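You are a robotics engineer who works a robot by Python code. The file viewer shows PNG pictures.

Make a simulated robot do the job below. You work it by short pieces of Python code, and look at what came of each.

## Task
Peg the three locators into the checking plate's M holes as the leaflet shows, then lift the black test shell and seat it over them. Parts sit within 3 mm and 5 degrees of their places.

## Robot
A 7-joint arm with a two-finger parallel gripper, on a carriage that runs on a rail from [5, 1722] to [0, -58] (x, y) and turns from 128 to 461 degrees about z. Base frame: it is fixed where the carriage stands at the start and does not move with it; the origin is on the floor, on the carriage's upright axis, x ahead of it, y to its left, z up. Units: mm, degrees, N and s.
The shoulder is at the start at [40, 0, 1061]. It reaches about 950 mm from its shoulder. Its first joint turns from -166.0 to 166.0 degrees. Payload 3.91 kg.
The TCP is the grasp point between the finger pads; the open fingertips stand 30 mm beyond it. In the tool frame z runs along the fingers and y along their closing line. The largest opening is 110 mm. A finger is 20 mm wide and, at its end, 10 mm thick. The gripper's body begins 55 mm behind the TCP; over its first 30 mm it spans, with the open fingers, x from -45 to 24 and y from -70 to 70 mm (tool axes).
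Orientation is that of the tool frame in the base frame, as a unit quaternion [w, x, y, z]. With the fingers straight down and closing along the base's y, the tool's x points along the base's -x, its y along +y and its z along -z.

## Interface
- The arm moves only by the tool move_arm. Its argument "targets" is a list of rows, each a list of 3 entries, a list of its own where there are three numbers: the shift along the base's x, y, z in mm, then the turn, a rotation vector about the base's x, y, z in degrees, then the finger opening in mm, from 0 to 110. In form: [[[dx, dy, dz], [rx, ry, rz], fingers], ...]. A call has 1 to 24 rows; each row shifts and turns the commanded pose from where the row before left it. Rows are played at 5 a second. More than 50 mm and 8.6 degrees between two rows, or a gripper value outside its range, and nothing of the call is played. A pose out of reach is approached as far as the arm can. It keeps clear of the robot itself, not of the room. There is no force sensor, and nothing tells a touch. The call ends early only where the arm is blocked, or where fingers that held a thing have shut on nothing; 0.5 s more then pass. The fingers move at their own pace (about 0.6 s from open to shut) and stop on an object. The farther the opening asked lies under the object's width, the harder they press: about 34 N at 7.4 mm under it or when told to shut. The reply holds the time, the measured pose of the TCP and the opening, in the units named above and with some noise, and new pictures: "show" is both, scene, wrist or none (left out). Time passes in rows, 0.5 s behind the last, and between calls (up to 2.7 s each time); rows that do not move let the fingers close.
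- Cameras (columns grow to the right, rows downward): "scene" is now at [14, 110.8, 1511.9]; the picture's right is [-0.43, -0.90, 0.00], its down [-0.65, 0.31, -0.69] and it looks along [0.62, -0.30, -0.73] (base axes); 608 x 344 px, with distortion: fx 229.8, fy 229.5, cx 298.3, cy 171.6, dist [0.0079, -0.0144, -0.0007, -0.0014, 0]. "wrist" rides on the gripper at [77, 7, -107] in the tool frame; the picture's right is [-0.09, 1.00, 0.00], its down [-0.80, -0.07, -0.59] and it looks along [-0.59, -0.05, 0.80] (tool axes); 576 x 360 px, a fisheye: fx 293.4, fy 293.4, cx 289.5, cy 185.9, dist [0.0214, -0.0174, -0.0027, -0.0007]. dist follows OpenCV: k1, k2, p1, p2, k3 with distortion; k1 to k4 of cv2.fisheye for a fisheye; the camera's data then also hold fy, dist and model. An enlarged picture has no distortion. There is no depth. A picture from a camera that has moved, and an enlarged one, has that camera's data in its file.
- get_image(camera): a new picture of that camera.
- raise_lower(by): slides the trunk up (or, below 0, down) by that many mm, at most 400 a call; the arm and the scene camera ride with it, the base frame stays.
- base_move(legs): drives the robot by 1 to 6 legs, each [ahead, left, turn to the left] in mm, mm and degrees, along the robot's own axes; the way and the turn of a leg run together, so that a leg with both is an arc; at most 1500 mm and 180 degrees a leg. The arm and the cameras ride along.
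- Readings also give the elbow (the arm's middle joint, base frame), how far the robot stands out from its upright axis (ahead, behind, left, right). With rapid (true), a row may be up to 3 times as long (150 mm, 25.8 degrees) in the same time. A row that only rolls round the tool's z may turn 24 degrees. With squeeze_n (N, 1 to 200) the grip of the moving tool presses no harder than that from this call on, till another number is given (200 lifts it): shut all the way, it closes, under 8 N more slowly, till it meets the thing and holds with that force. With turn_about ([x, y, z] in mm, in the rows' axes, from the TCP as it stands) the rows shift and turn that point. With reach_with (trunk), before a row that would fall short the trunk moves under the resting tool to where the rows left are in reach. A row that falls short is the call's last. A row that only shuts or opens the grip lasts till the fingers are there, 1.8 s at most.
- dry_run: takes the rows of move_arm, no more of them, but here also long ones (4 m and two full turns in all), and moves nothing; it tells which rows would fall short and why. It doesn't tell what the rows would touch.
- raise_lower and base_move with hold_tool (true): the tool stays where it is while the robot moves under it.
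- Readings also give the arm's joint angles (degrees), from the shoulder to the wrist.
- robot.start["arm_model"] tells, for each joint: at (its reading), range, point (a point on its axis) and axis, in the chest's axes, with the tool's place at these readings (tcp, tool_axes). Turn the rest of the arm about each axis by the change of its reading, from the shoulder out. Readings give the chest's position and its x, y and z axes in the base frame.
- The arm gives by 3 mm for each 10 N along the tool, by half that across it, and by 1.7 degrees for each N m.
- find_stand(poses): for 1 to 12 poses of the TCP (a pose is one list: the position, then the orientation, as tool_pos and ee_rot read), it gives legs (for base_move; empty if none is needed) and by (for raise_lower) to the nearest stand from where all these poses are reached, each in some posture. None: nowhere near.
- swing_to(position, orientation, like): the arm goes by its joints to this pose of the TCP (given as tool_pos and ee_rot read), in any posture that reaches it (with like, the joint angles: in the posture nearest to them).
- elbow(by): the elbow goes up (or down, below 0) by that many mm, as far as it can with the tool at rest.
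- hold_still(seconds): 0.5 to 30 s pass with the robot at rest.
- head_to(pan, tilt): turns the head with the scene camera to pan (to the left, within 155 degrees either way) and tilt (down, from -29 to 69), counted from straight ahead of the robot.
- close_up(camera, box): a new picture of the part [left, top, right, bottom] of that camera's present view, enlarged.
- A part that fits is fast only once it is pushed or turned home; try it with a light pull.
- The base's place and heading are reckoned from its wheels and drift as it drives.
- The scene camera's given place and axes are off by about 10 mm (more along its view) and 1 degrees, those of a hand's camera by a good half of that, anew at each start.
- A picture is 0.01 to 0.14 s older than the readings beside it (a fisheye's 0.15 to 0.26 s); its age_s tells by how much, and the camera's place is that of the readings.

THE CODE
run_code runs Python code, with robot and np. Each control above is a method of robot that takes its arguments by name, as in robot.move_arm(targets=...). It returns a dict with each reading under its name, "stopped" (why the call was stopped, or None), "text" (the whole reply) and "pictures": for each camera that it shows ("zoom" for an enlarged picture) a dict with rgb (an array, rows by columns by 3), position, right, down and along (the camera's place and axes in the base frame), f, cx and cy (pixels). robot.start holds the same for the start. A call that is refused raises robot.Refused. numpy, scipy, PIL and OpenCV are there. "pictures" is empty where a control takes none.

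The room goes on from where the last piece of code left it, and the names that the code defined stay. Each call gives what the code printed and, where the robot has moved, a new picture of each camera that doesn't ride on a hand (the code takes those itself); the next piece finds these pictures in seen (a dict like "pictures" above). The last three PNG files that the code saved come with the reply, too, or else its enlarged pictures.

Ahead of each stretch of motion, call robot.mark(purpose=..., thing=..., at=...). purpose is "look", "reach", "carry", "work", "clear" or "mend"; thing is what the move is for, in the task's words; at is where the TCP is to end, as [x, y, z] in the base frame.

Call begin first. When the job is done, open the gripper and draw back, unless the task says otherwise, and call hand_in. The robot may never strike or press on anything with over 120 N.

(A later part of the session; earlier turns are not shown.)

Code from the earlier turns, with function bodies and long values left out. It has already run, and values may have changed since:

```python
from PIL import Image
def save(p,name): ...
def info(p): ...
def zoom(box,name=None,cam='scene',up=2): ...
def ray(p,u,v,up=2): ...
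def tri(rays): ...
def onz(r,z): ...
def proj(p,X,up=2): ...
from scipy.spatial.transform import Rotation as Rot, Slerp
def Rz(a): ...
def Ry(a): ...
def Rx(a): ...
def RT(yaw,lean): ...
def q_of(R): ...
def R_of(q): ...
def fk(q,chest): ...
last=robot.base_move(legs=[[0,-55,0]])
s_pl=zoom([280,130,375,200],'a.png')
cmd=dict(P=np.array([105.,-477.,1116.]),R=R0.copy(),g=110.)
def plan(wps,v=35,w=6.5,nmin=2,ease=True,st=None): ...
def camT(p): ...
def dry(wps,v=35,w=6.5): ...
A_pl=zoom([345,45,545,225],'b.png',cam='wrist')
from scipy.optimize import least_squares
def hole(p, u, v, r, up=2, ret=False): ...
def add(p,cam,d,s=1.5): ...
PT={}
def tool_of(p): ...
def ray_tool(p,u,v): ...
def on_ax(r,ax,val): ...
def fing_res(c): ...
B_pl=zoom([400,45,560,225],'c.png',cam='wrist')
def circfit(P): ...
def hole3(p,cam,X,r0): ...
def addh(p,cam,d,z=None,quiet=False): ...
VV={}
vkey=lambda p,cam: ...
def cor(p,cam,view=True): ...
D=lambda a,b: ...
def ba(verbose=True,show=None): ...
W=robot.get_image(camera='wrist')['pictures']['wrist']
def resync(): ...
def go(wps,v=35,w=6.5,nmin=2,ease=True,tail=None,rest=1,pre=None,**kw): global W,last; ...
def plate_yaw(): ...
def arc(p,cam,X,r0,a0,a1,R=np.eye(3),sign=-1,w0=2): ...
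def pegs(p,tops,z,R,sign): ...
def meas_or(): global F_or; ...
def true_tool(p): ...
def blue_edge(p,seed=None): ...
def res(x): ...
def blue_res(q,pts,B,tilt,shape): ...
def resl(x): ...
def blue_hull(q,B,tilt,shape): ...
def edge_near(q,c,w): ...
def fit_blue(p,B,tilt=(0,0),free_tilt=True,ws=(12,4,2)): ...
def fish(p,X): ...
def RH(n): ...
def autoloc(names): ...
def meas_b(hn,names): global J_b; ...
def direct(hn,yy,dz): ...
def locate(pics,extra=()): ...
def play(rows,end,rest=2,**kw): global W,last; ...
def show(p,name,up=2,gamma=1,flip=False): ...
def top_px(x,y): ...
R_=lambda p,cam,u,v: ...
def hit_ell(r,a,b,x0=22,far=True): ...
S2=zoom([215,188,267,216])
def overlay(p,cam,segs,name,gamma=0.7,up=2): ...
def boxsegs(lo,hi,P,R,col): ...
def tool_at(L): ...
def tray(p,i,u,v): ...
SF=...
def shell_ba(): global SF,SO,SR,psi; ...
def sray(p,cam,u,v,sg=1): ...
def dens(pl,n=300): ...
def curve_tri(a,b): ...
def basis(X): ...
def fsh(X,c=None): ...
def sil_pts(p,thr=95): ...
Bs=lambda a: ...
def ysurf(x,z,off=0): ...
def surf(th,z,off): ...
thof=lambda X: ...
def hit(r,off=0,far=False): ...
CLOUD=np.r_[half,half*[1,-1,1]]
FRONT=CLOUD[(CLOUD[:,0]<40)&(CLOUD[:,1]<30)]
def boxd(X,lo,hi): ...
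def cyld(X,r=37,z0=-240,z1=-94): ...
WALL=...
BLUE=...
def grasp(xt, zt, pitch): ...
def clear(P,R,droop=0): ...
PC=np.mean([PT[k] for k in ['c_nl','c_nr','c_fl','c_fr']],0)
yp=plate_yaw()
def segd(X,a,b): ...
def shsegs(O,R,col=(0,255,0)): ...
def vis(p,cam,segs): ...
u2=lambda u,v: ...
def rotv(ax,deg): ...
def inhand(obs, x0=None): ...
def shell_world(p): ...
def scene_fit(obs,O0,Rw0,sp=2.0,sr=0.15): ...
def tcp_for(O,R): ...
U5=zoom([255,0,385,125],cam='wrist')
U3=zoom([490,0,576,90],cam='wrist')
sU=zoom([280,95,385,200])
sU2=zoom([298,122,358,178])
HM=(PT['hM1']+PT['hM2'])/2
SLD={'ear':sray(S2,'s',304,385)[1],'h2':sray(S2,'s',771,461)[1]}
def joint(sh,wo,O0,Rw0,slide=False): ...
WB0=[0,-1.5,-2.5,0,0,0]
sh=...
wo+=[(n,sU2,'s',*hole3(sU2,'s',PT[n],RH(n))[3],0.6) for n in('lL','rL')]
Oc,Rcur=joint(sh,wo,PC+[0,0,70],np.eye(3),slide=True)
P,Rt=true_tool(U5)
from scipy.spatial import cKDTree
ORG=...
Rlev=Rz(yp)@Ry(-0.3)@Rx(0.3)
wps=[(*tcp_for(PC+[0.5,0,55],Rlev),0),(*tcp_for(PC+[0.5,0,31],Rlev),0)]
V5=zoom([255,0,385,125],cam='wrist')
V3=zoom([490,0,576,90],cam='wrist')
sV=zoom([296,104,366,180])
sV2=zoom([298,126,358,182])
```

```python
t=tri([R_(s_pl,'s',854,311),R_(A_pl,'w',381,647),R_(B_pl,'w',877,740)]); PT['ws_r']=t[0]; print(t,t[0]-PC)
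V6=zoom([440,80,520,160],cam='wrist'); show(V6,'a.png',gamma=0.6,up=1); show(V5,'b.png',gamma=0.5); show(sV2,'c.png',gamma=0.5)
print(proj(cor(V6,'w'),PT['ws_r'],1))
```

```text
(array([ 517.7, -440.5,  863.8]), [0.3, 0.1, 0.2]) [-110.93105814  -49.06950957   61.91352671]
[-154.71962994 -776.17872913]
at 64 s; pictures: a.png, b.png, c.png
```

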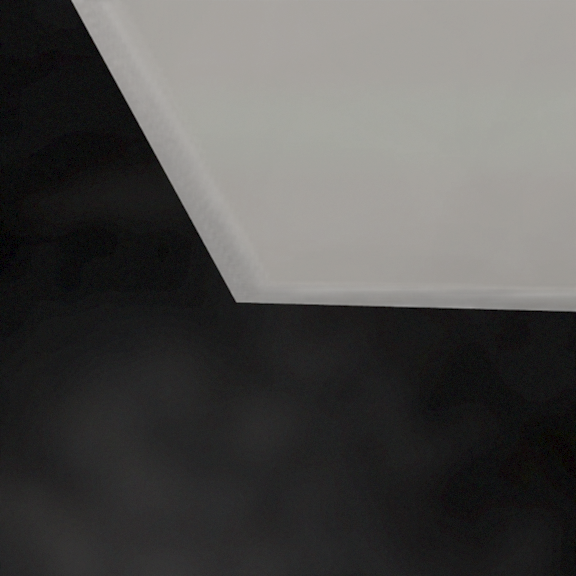

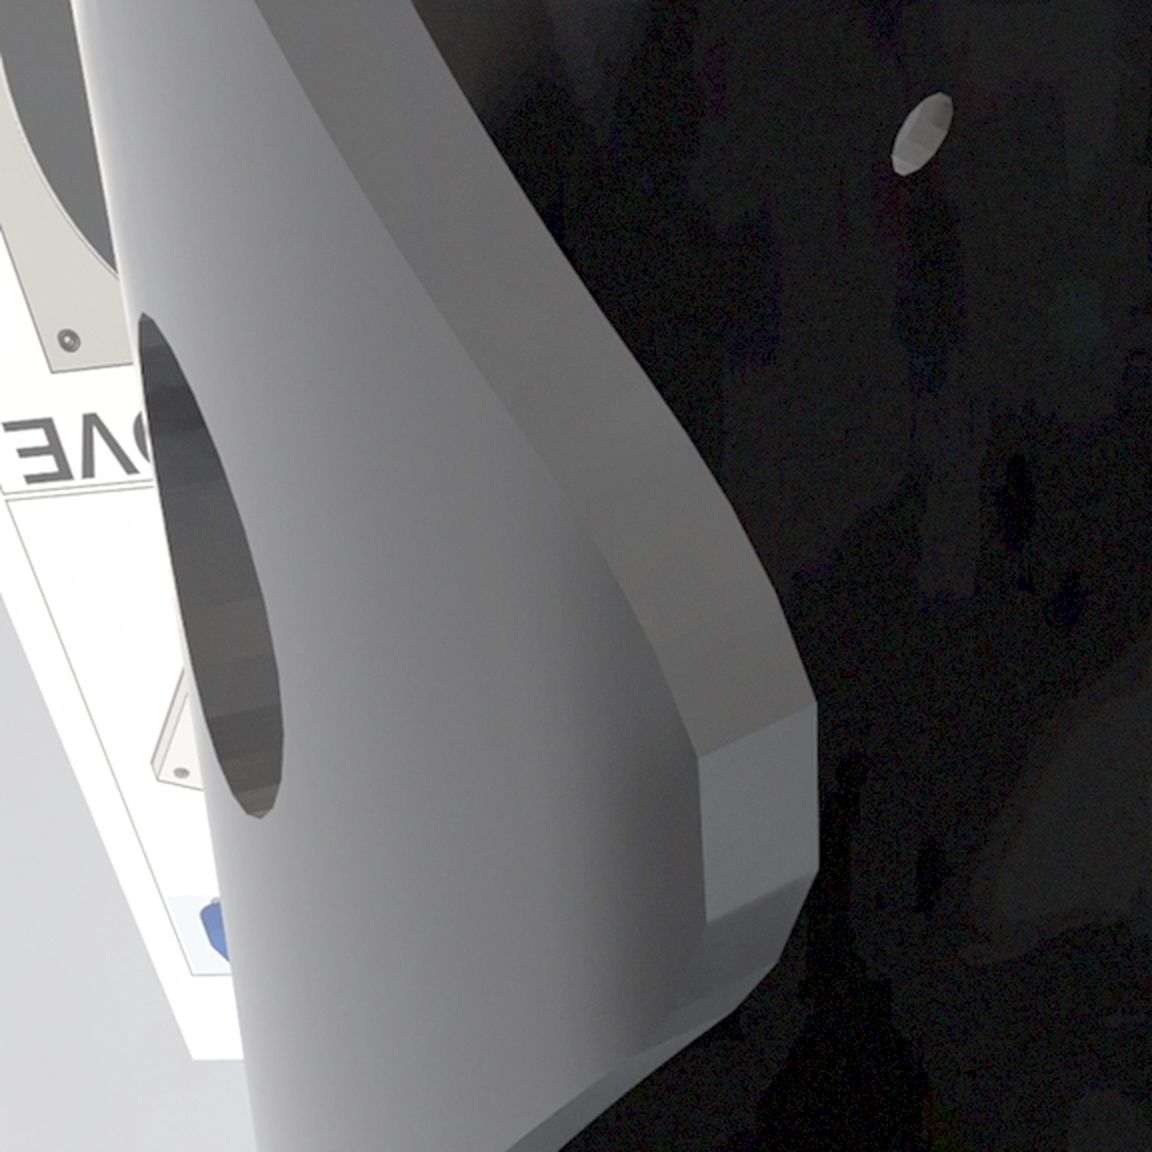

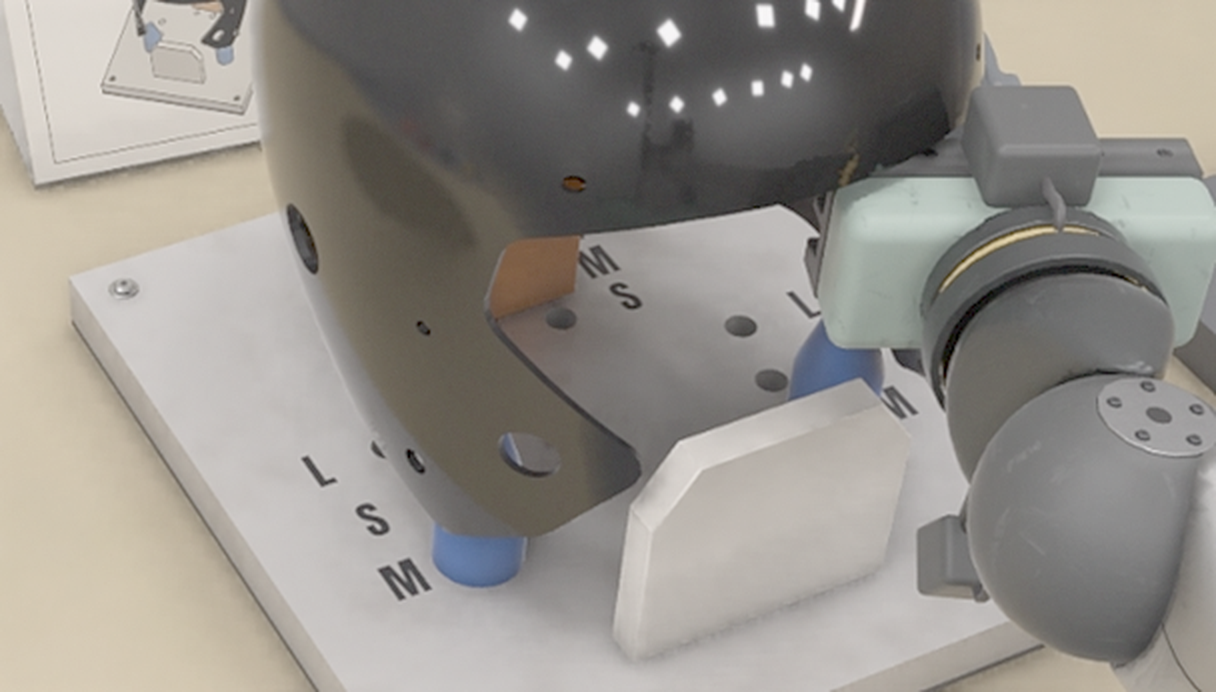

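```python
sh=[('t_ol',-1,V5,'w',698,758,4),('t_il',-1,V5,'w',817,704,4),('t_oh',-1,V5,'w',707,925,4),('t_ih',-1,V5,'w',819,868,4),('rh',-1,V5,'w',922,134,2),('jh',-1,V5,'w',211,566,8),
('bh',1,sV2,'s',574,184,1),('bh',-1,sV2,'s',978,52,1),('h1',1,sV2,'s',423,327,1),('h2',1,sV2,'s',415,461,1),('jh',1,sV2,'s',530,454,1),('ear',1,sV2,'s',303,238,1),('st',0,sV,'s',708,124,1)]
wo=[('wt_r',V6,'w',*u2(236,302),25),('c_fl',sV2,'s',70,278,1.5),('wt_l',sV2,'s',701,467,1.5),('wtb_l',sV2,'s',682,442,1.5),('wtb_r',sV2,'s',861,377,1.5)]
wo+=[(n,sV2,'s',*hole3(sV2,'s',PT[n],RH(n))[3],0.6) for n in('rL',)]
Oc,Rcur=joint(sh,wo,PC+[0,0,30],np.eye(3))
P,Rt=true_tool(V5); print(P-cmd['P']); print(clear(Rcur.T@(P-Oc),Rcur.T@Rt))
for sg in(1,-1): print((Oc+Rcur@(SF['t_ih']*[1,sg,1])-PC).round(1))
print((Oc+Rcur@[87,0,0]-PC).round(1))
```

```text
cost 29.0 offset [ 1.4 -2.7 28.5] yaw,pitch,roll [ 0.26 -0.48  0.03] sd [0.34 0.35 0.35 0.11 0.1  0.09]
views [ 0.49 -1.95 -3.34 -0.03  0.03  0.01  0.03  0.1   0.11  0.   -0.01  0.02] [('t_il', array([-1.5, -2.5]))]
[ 1.03849169  2.32723528 -1.02792531]
body 7 motor 3 cam 46 wrist 24 wall 10 blue 42 camz 24
[-100.6   48.6   84.9]
[-100.3  -54.9   84.8]
[88.4 -2.4 29.3]
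at 64 s; pictures: none, as the robot has not moved
```

```python
relR=cmd['R'].T@Rcur; relP=cmd['R'].T@(Oc-cmd['P'])
Rlev=Rz(yp)@Ry(-0.2)@Rx(0.3)
wps=[(*tcp_for(PC+[0.8,0,22],Rlev),0),(*tcp_for(PC+[0.8,0,8],Rlev),0)]
go(wps,v=4.5,w=1.2,rest=2)
X5=zoom([255,0,385,125],cam='wrist'); sX=zoom([296,106,366,182]); sX2=zoom([298,129,358,185])
print(fish(W,PT['ws_r']),fish(W,PT['wt_r']))
u,v=fish(W,PT['ws_r']); X6=zoom([int(u-45),int(max(0,v-45)),int(u+45),int(v+45)],cam='wrist')
Image.fromarray((255*(np.hstack([X5['rgb'],X6['rgb']])/255.)**.5).astype(np.uint8)).save('a.png')
show(sX,'b.png',gamma=0.5); show(sX2,'c.png',gamma=0.5)
```

```text
9 rows; stopped: None | pos [ 574.6 -481.6  924.6] err [1.2 0.8 2.2] rot err [-0.52 -0.08 -0.27] g 7.8 q [97.3, 102.6, 81.9, 107.1, -12.7, -36.1, -87.9] chest [0.3, -57.1, 1060.7]
[367.79350448  74.41837967] [450.86340436 212.61936643]
at 66 s; pictures: scene, a.png, b.png, c.png
```

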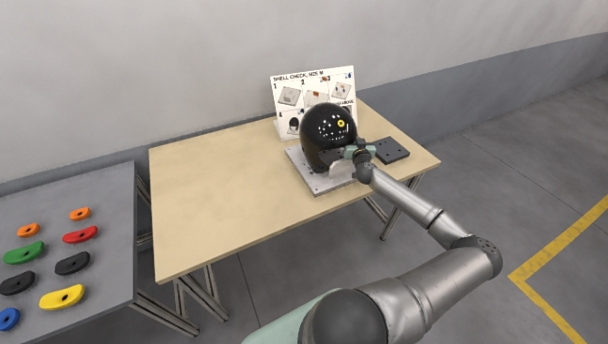

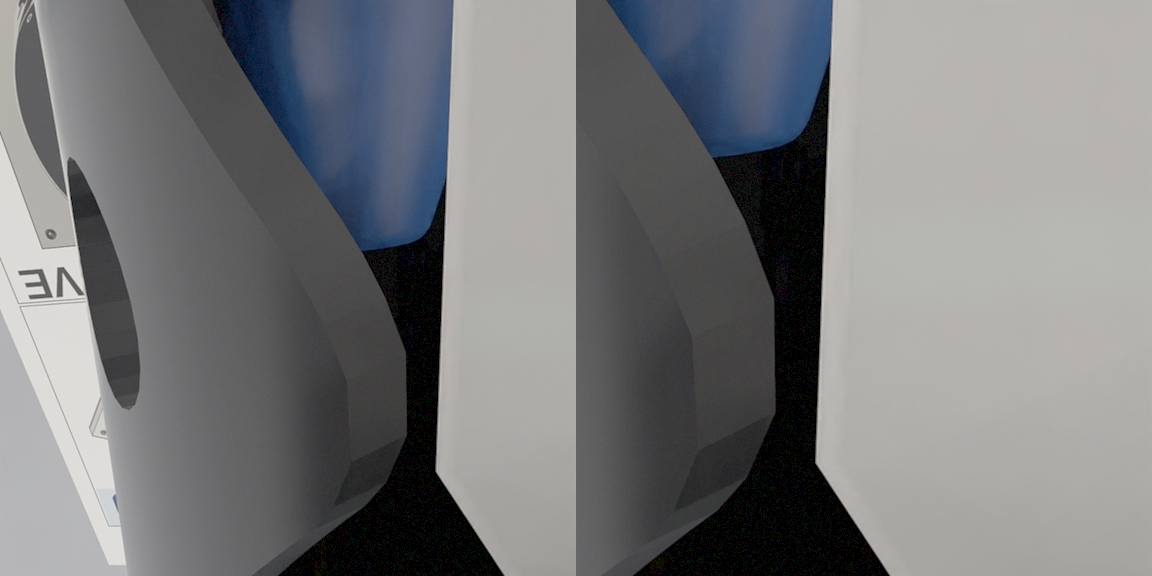

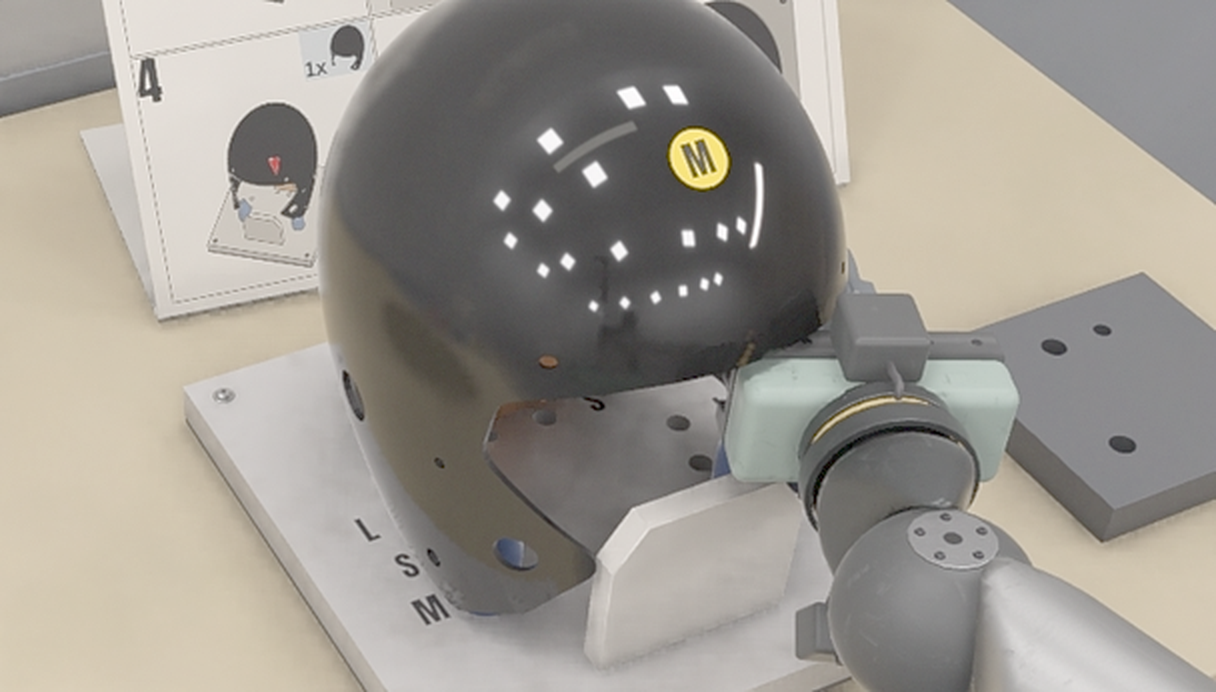

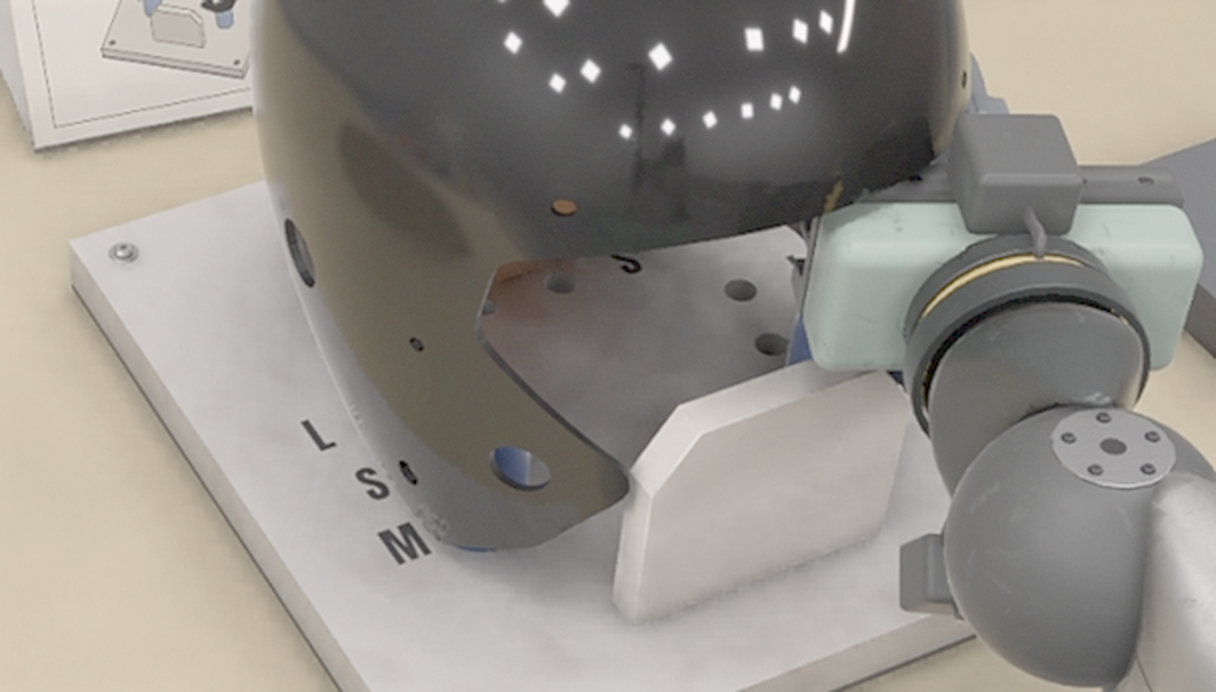

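```python
sh=[('t_ol',-1,X5,'w',*u2(347,379),6),('t_il',-1,X5,'w',*u2(406,352),6),('t_oh',-1,X5,'w',*u2(351,463),6),('t_ih',-1,X5,'w',*u2(407,435),6),('jh',-1,X5,'w',*u2(103.5,283.5),8),
('bh',1,sX2,'s',564,207,1),('bh',-1,sX2,'s',964,78,1),('h1',1,sX2,'s',416,344,1),('h2',1,sX2,'s',407,472,1),('jh',1,sX2,'s',520,468,1),('ear',1,sX2,'s',300,253,1),('st',0,sX,'s',699,158,1)]
wo=[('ws_r',X5,'w',*u2(436,471),20),('c_fl',sX2,'s',70,243,1.5),('wt_l',sX2,'s',701,431,1.5),('wtb_l',sX2,'s',682,407,1.5)]
wo+=[(n,sX2,'s',*hole3(sX2,'s',PT[n],RH(n))[3],0.6) for n in('rL',)]
Oc,Rcur=joint(sh,wo,PC+[0,0,8],np.eye(3))
P,Rt=true_tool(X5); print(P-cmd['P']); print(clear(Rcur.T@(P-Oc),Rcur.T@Rt))
for X in(SF['t_ih'],SF['t_ih']*[1,-1,1],[-50,94,0],[-50,-94,0],[87,0,0]): print((Oc+Rcur@X-PC).round(1))
```

```text
cost 16.7 offset [ 0.8 -1.4  7.4] yaw,pitch,roll [-0.2  -0.7   0.12] sd [0.45 0.46 0.46 0.14 0.18 0.17]
views [-0.27 -2.73 -2.91  0.01  0.01  0.    0.02  0.09  0.05  0.01 -0.01  0.02] []
[ 0.43802872  1.40843696 -1.70961458]
body 7 motor 3 cam 45 wrist 23 wall 10 blue 42 camz 24
[-101.1   50.7   63.4]
[-101.5  -52.9   63.2]
[-48.8  92.8   7. ]
[-49.6 -95.2   6.6]
[87.8 -1.8  8.5]
at 66 s; pictures: none, as the robot has not moved
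```

```python
relR=cmd['R'].T@Rcur; relP=cmd['R'].T@(Oc-cmd['P'])
wps=[(*tcp_for(PC+[0.3,0,3.5],Rz(yp)@Ry(-0.3)),0),(*tcp_for(PC+[0,-0.3,-2],Rz(yp)@Rx(-0.15)),0)]
robot.mark(purpose='carry',thing='black test shell',at=wps[-1][0].round(0).tolist())
go(wps,v=2.6,w=0.5,ease=False,rest=1)
robot.mark(purpose='clear',thing='black test shell',at=cmd['P'].round(0).tolist())
go([],tail=[18],rest=2)
Y5=zoom([255,0,385,125],cam='wrist'); sY=zoom([296,106,366,182]); sY2=zoom([298,129,358,185])
Y6=zoom([300,45,410,155],cam='wrist')
Image.fromarray((255*(np.hstack([Y6['rgb'],np.vstack([W['rgb'],np.zeros((216,576,3))])])/255.)**.5).astype(np.uint8)).save('a.png')
show(sY,'b.png',gamma=0.5); show(sY2,'c.png',gamma=0.5)
```

```text
5 rows; stopped: None | pos [ 575.5 -480.9  918.5] err [1.2 0.  4.4] rot err [-0.22 -0.19  0.05] g 7.8 q [97.3, 103.2, 81.8, 106.7, -12.1, -35.4, -89.3] chest [-0.1, -56.7, 1061.0]
3 rows; stopped: None | pos [ 575.  -480.9  915.3] err [0.7 0.1 1.1] rot err [-0.28 -0.09  0.08] g 17.9 q [97.4, 104.0, 82.2, 106.7, -12.0, -35.2, -90.3] chest [0.0, -56.9, 1060.6]
at 69 s; pictures: scene, a.png, b.png, c.png
```

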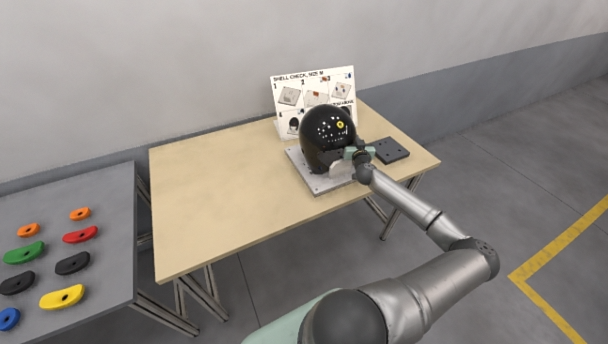

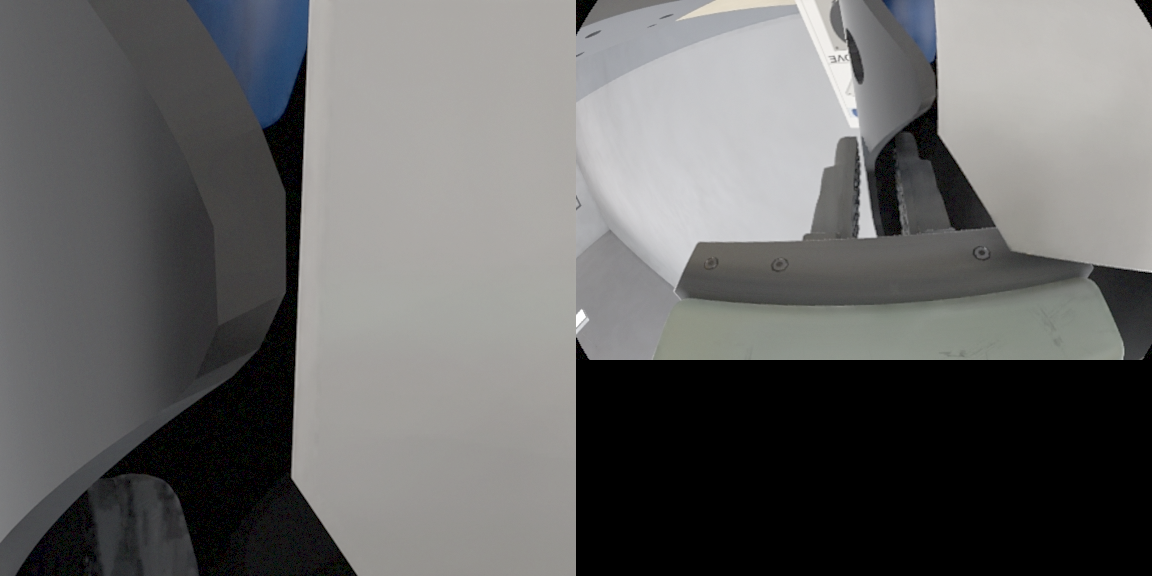

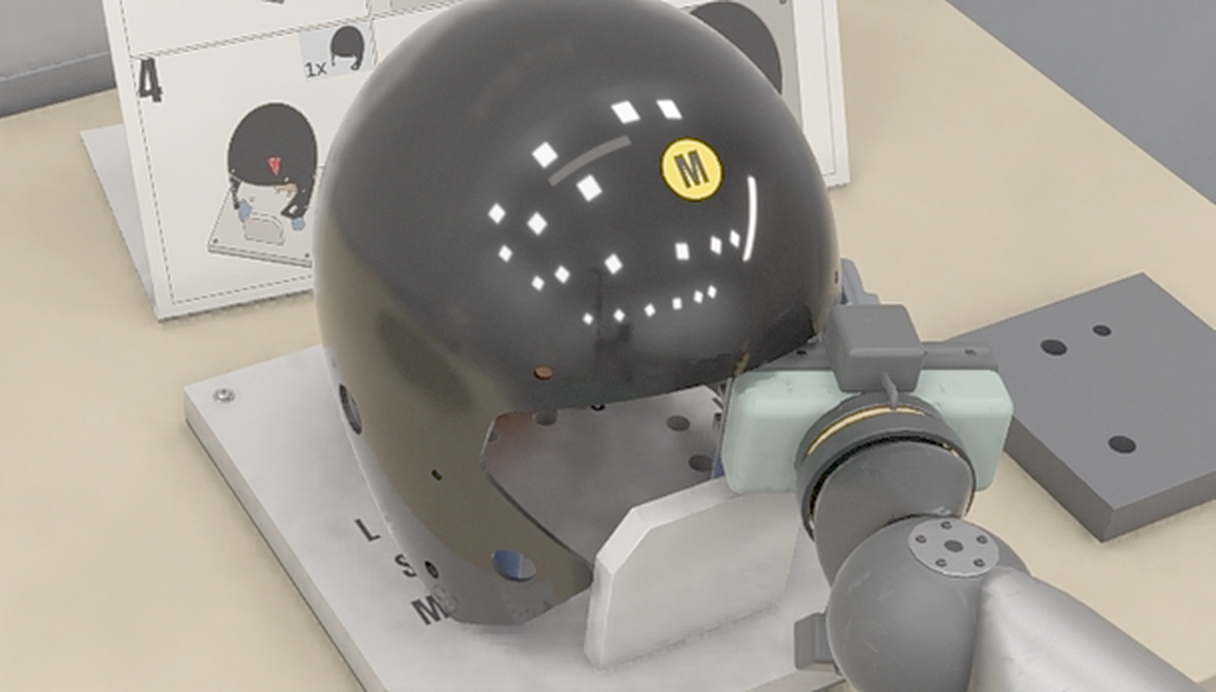

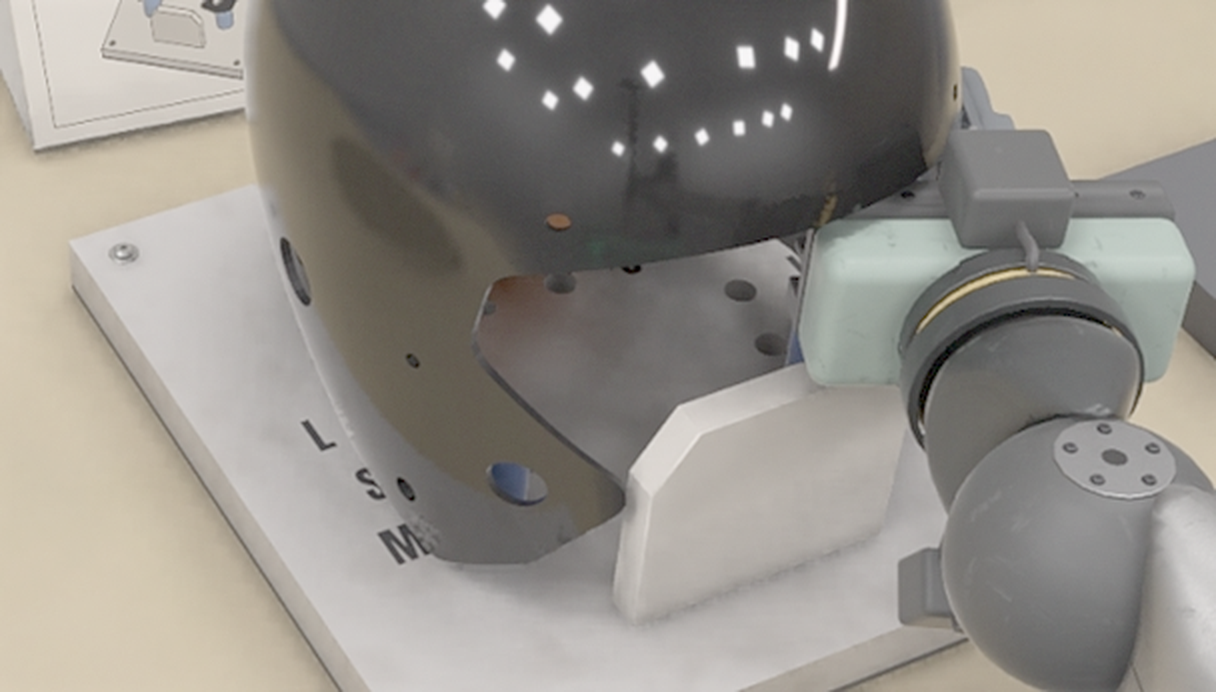

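```python
sh=[('t_ol',-1,Y6,'w',*u2(214,229),6),('t_il',-1,Y6,'w',*u2(286,194),6),('t_oh',-1,Y6,'w',*u2(217,326),6),('t_ih',-1,Y6,'w',*u2(286,291),6),
('bh',1,sY2,'s',558,222,1),('bh',-1,sY2,'s',955,92,1),('h1',1,sY2,'s',412,360,1),('h2',1,sY2,'s',406,489,1),('jh',1,sY2,'s',517,484,1),('ear',1,sY2,'s',295,271,1),('st',0,sY,'s',692,169,1)]
wo=[('ws_r',Y6,'w',*u2(291,477),20),('c_fl',sY2,'s',70,243,1.5),('wt_l',sY2,'s',701,431,1.5),('wtb_l',sY2,'s',682,407,1.5)]
wo+=[(n,sY2,'s',*hole3(sY2,'s',PT[n],RH(n))[3],0.6) for n in('rL',)]
Oc,Rcur=joint(sh,wo,PC,np.eye(3))
for X in(SF['t_ih'],SF['t_ih']*[1,-1,1],[-50,94,0],[-50,-94,0],[87,0,0],[22,0,120]): print((Oc+Rcur@X-PC).round(1))
P,Rt=true_tool(Y6); Ps=Rcur.T@(P-Oc); Rs=Rcur.T@Rt
for b in(0,10,25,40,60,90,120): print(b,clear(Ps-b*Rs[:,2],Rs))
X=(FRONT-Ps)@Rs; k=(np.abs(X[:,0])<11)&(X[:,2]<31)&(np.abs(X[:,1])<30); print('wall between pads',X[k,1].min(),X[k,1].max())
```

```text
cost 21.5 offset [-0.1  0.3  0.7] yaw,pitch,roll [ 0.23 -0.01  0.16] sd [0.47 0.46 0.47 0.15 0.19 0.18]
views [-0.01 -0.57 -3.21 -0.   -0.   -0.01  0.03  0.07  0.11  0.01 -0.01  0.01] []
[-101.7   51.6   58. ]
[-101.3  -51.9   57.7]
[-50.4  94.2   1. ]
[-49.8 -93.8   0.4]
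[86.9  0.6  0.7]
[ 21.9   0.1 120.7]
0 body 8 motor 4 cam 47 wrist 26 wall 8 blue 40 camz 22
10 body 9 motor 11 cam 57 wrist 33 wall 8 blue 40 camz 23
25 body 10 motor 21 cam 72 wrist 45 wall 10 blue 41 camz 24
40 body 15 motor 33 cam 87 wrist 58 wall 14 blue 43 camz 25
60 body 31 motor 49 cam 107 wrist 75 wall 23 blue 52 camz 27
90 body 58 motor 75 cam 137 wrist 103 wall 24 blue 74 camz 30
120 body 87 motor 101 cam 167 wrist 131 wall 30 blue 100 camz 32
wall between pads -6.2651365699786075 0.45680996831546067
at 69 s; pictures: none, as the robot has not moved
```

```python
zt_=cmd['R'][:,2]; yt_=cmd['R'][:,1]
wps=[(cmd['P']-15*zt_-2*yt_+[0,0,1],cmd['R'],26),(cmd['P']-60*zt_-2*yt_+[0,0,2],cmd['R'],30),(cmd['P']-130*zt_+[0,0,30],cmd['R'],70)]
dry(wps)
robot.mark(purpose='clear',thing='black test shell',at=wps[-1][0].round(0).tolist())
go(wps,v=20,rest=1)
sZ=zoom([296,106,366,182]); sZ2=zoom([298,129,358,185])
overlay(sZ,'s',shsegs(PC,Rz(yp)),'a.png',gamma=0.6); show(sZ2,'b.png',gamma=0.5); show(W,'c.png',gamma=0.6,flip=True)
```

```text
6 every row is in reach
10 rows; stopped: None | pos [ 457.7 -425.9  956.3] err [1.1 1.  0.9] rot err [-0.27 -0.1  -0.09] g 69.5 q [114.5, 98.9, 79.4, 131.0, -8.7, -42.4, -91.5] chest [0.0, -57.0, 1060.8]
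at 72 s; pictures: scene, a.png, b.png, c.png
```

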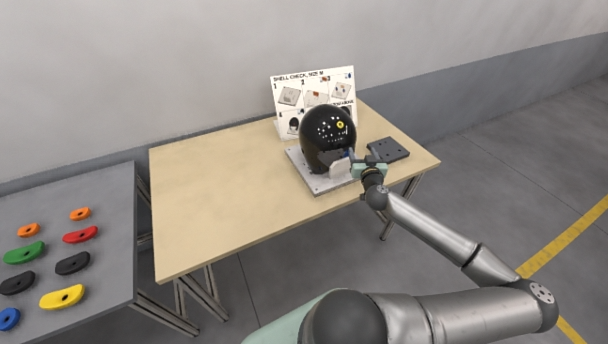

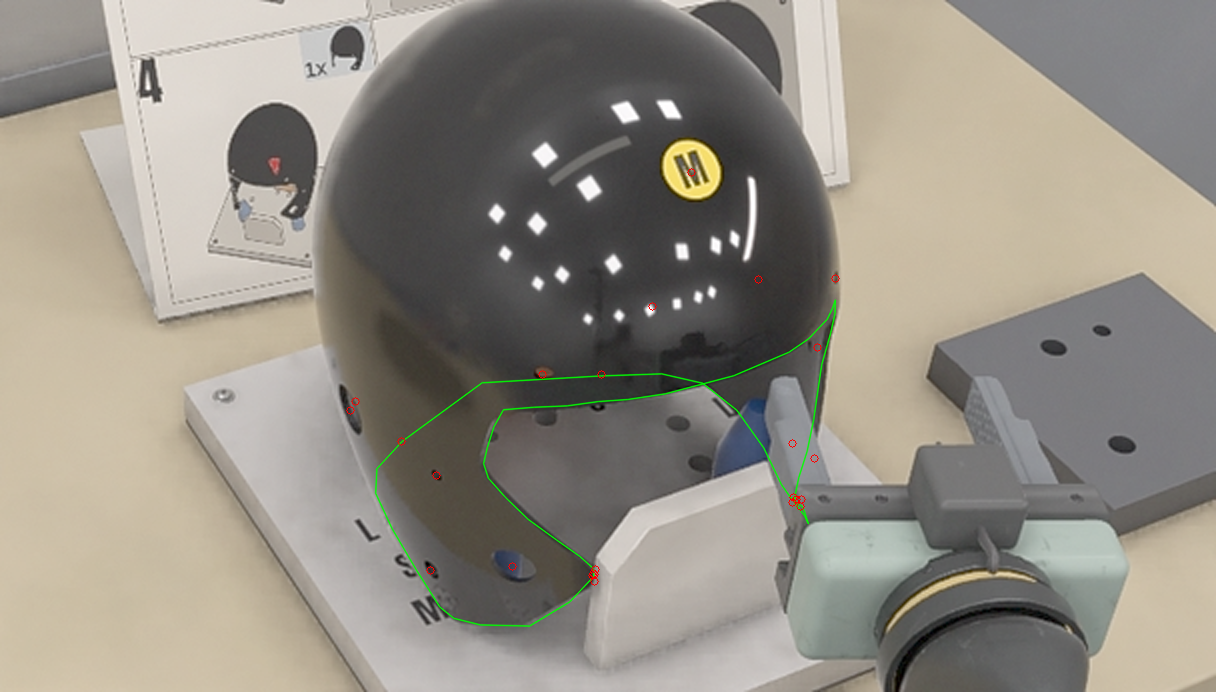

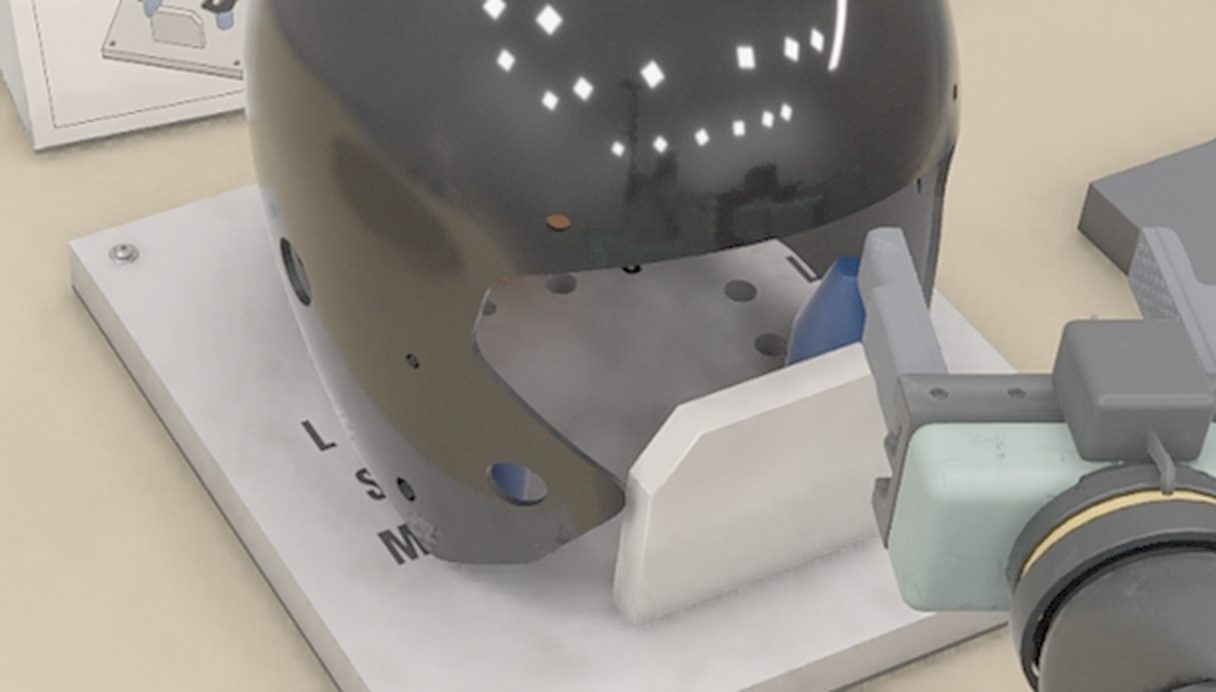

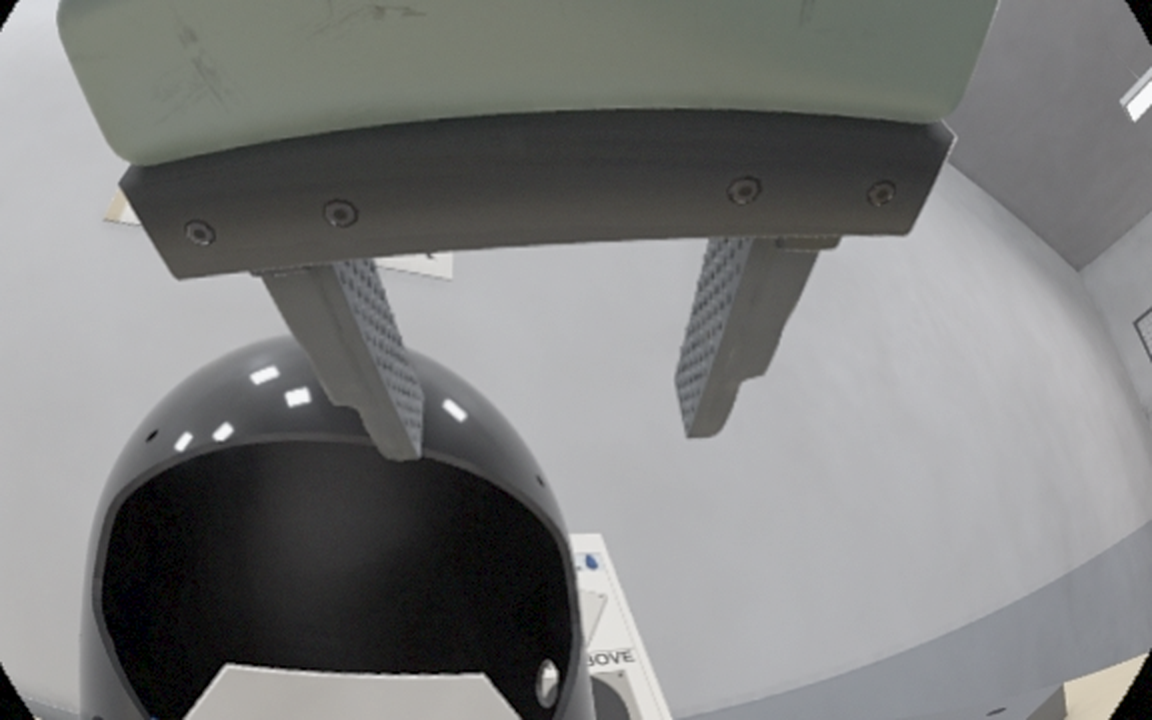

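```python
wps=[(cmd['P']+[-85,-35,10],cmd['R'],90)]
dry(wps)
robot.mark(purpose='clear',thing='black test shell',at=wps[-1][0].round(0).tolist())
go(wps,v=28,rest=1)
sZ=zoom([282,100,412,200]); overlay(sZ,'s',shsegs(PC,Rz(yp))[:2],'a.png',gamma=0.7)
```

```text
5 every row is in reach
6 rows; stopped: None | pos [ 372.9 -461.4  966.6] err [1.3 0.5 1.2] rot err [-0.41  0.04 -0.1 ] g 90.7 q [129.9, 96.1, 79.0, 134.1, -8.5, -30.0, -90.6] chest [0.0, -56.9, 1060.9]
at 73 s; pictures: scene, a.png
```

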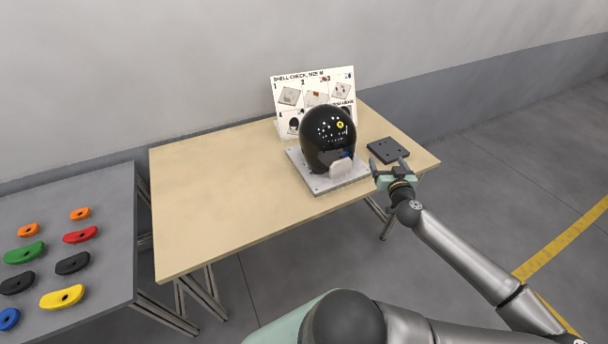

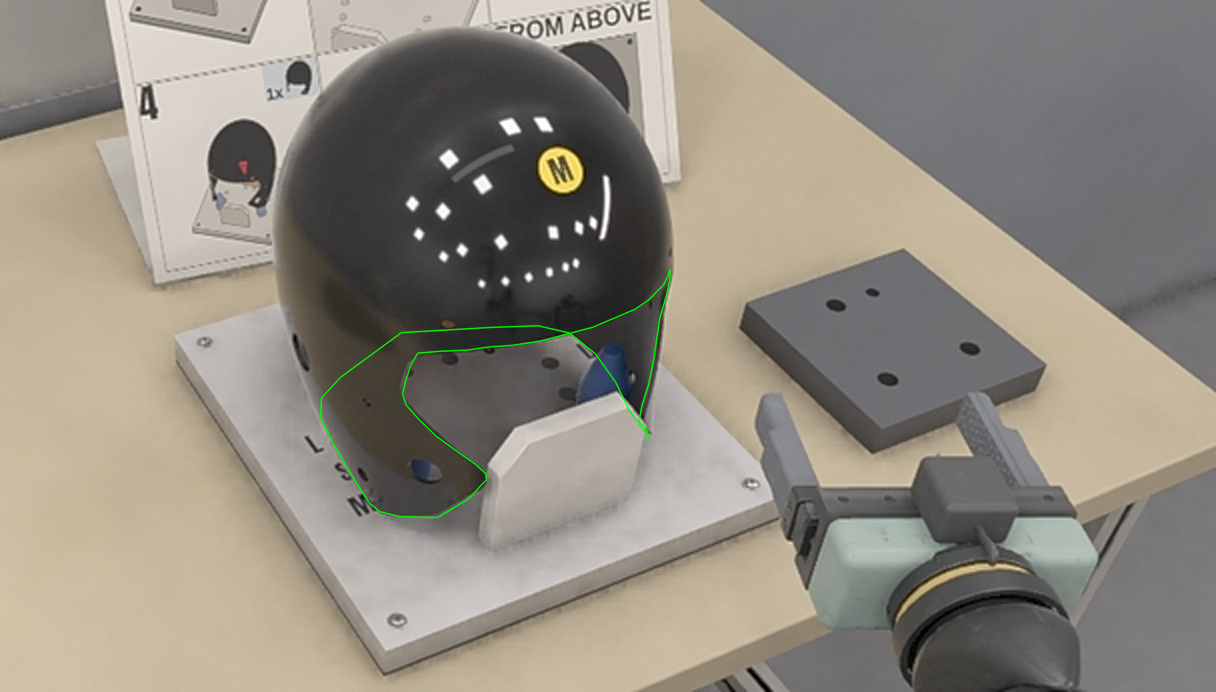

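Request:
hand_in()

```text
Handed in.
```

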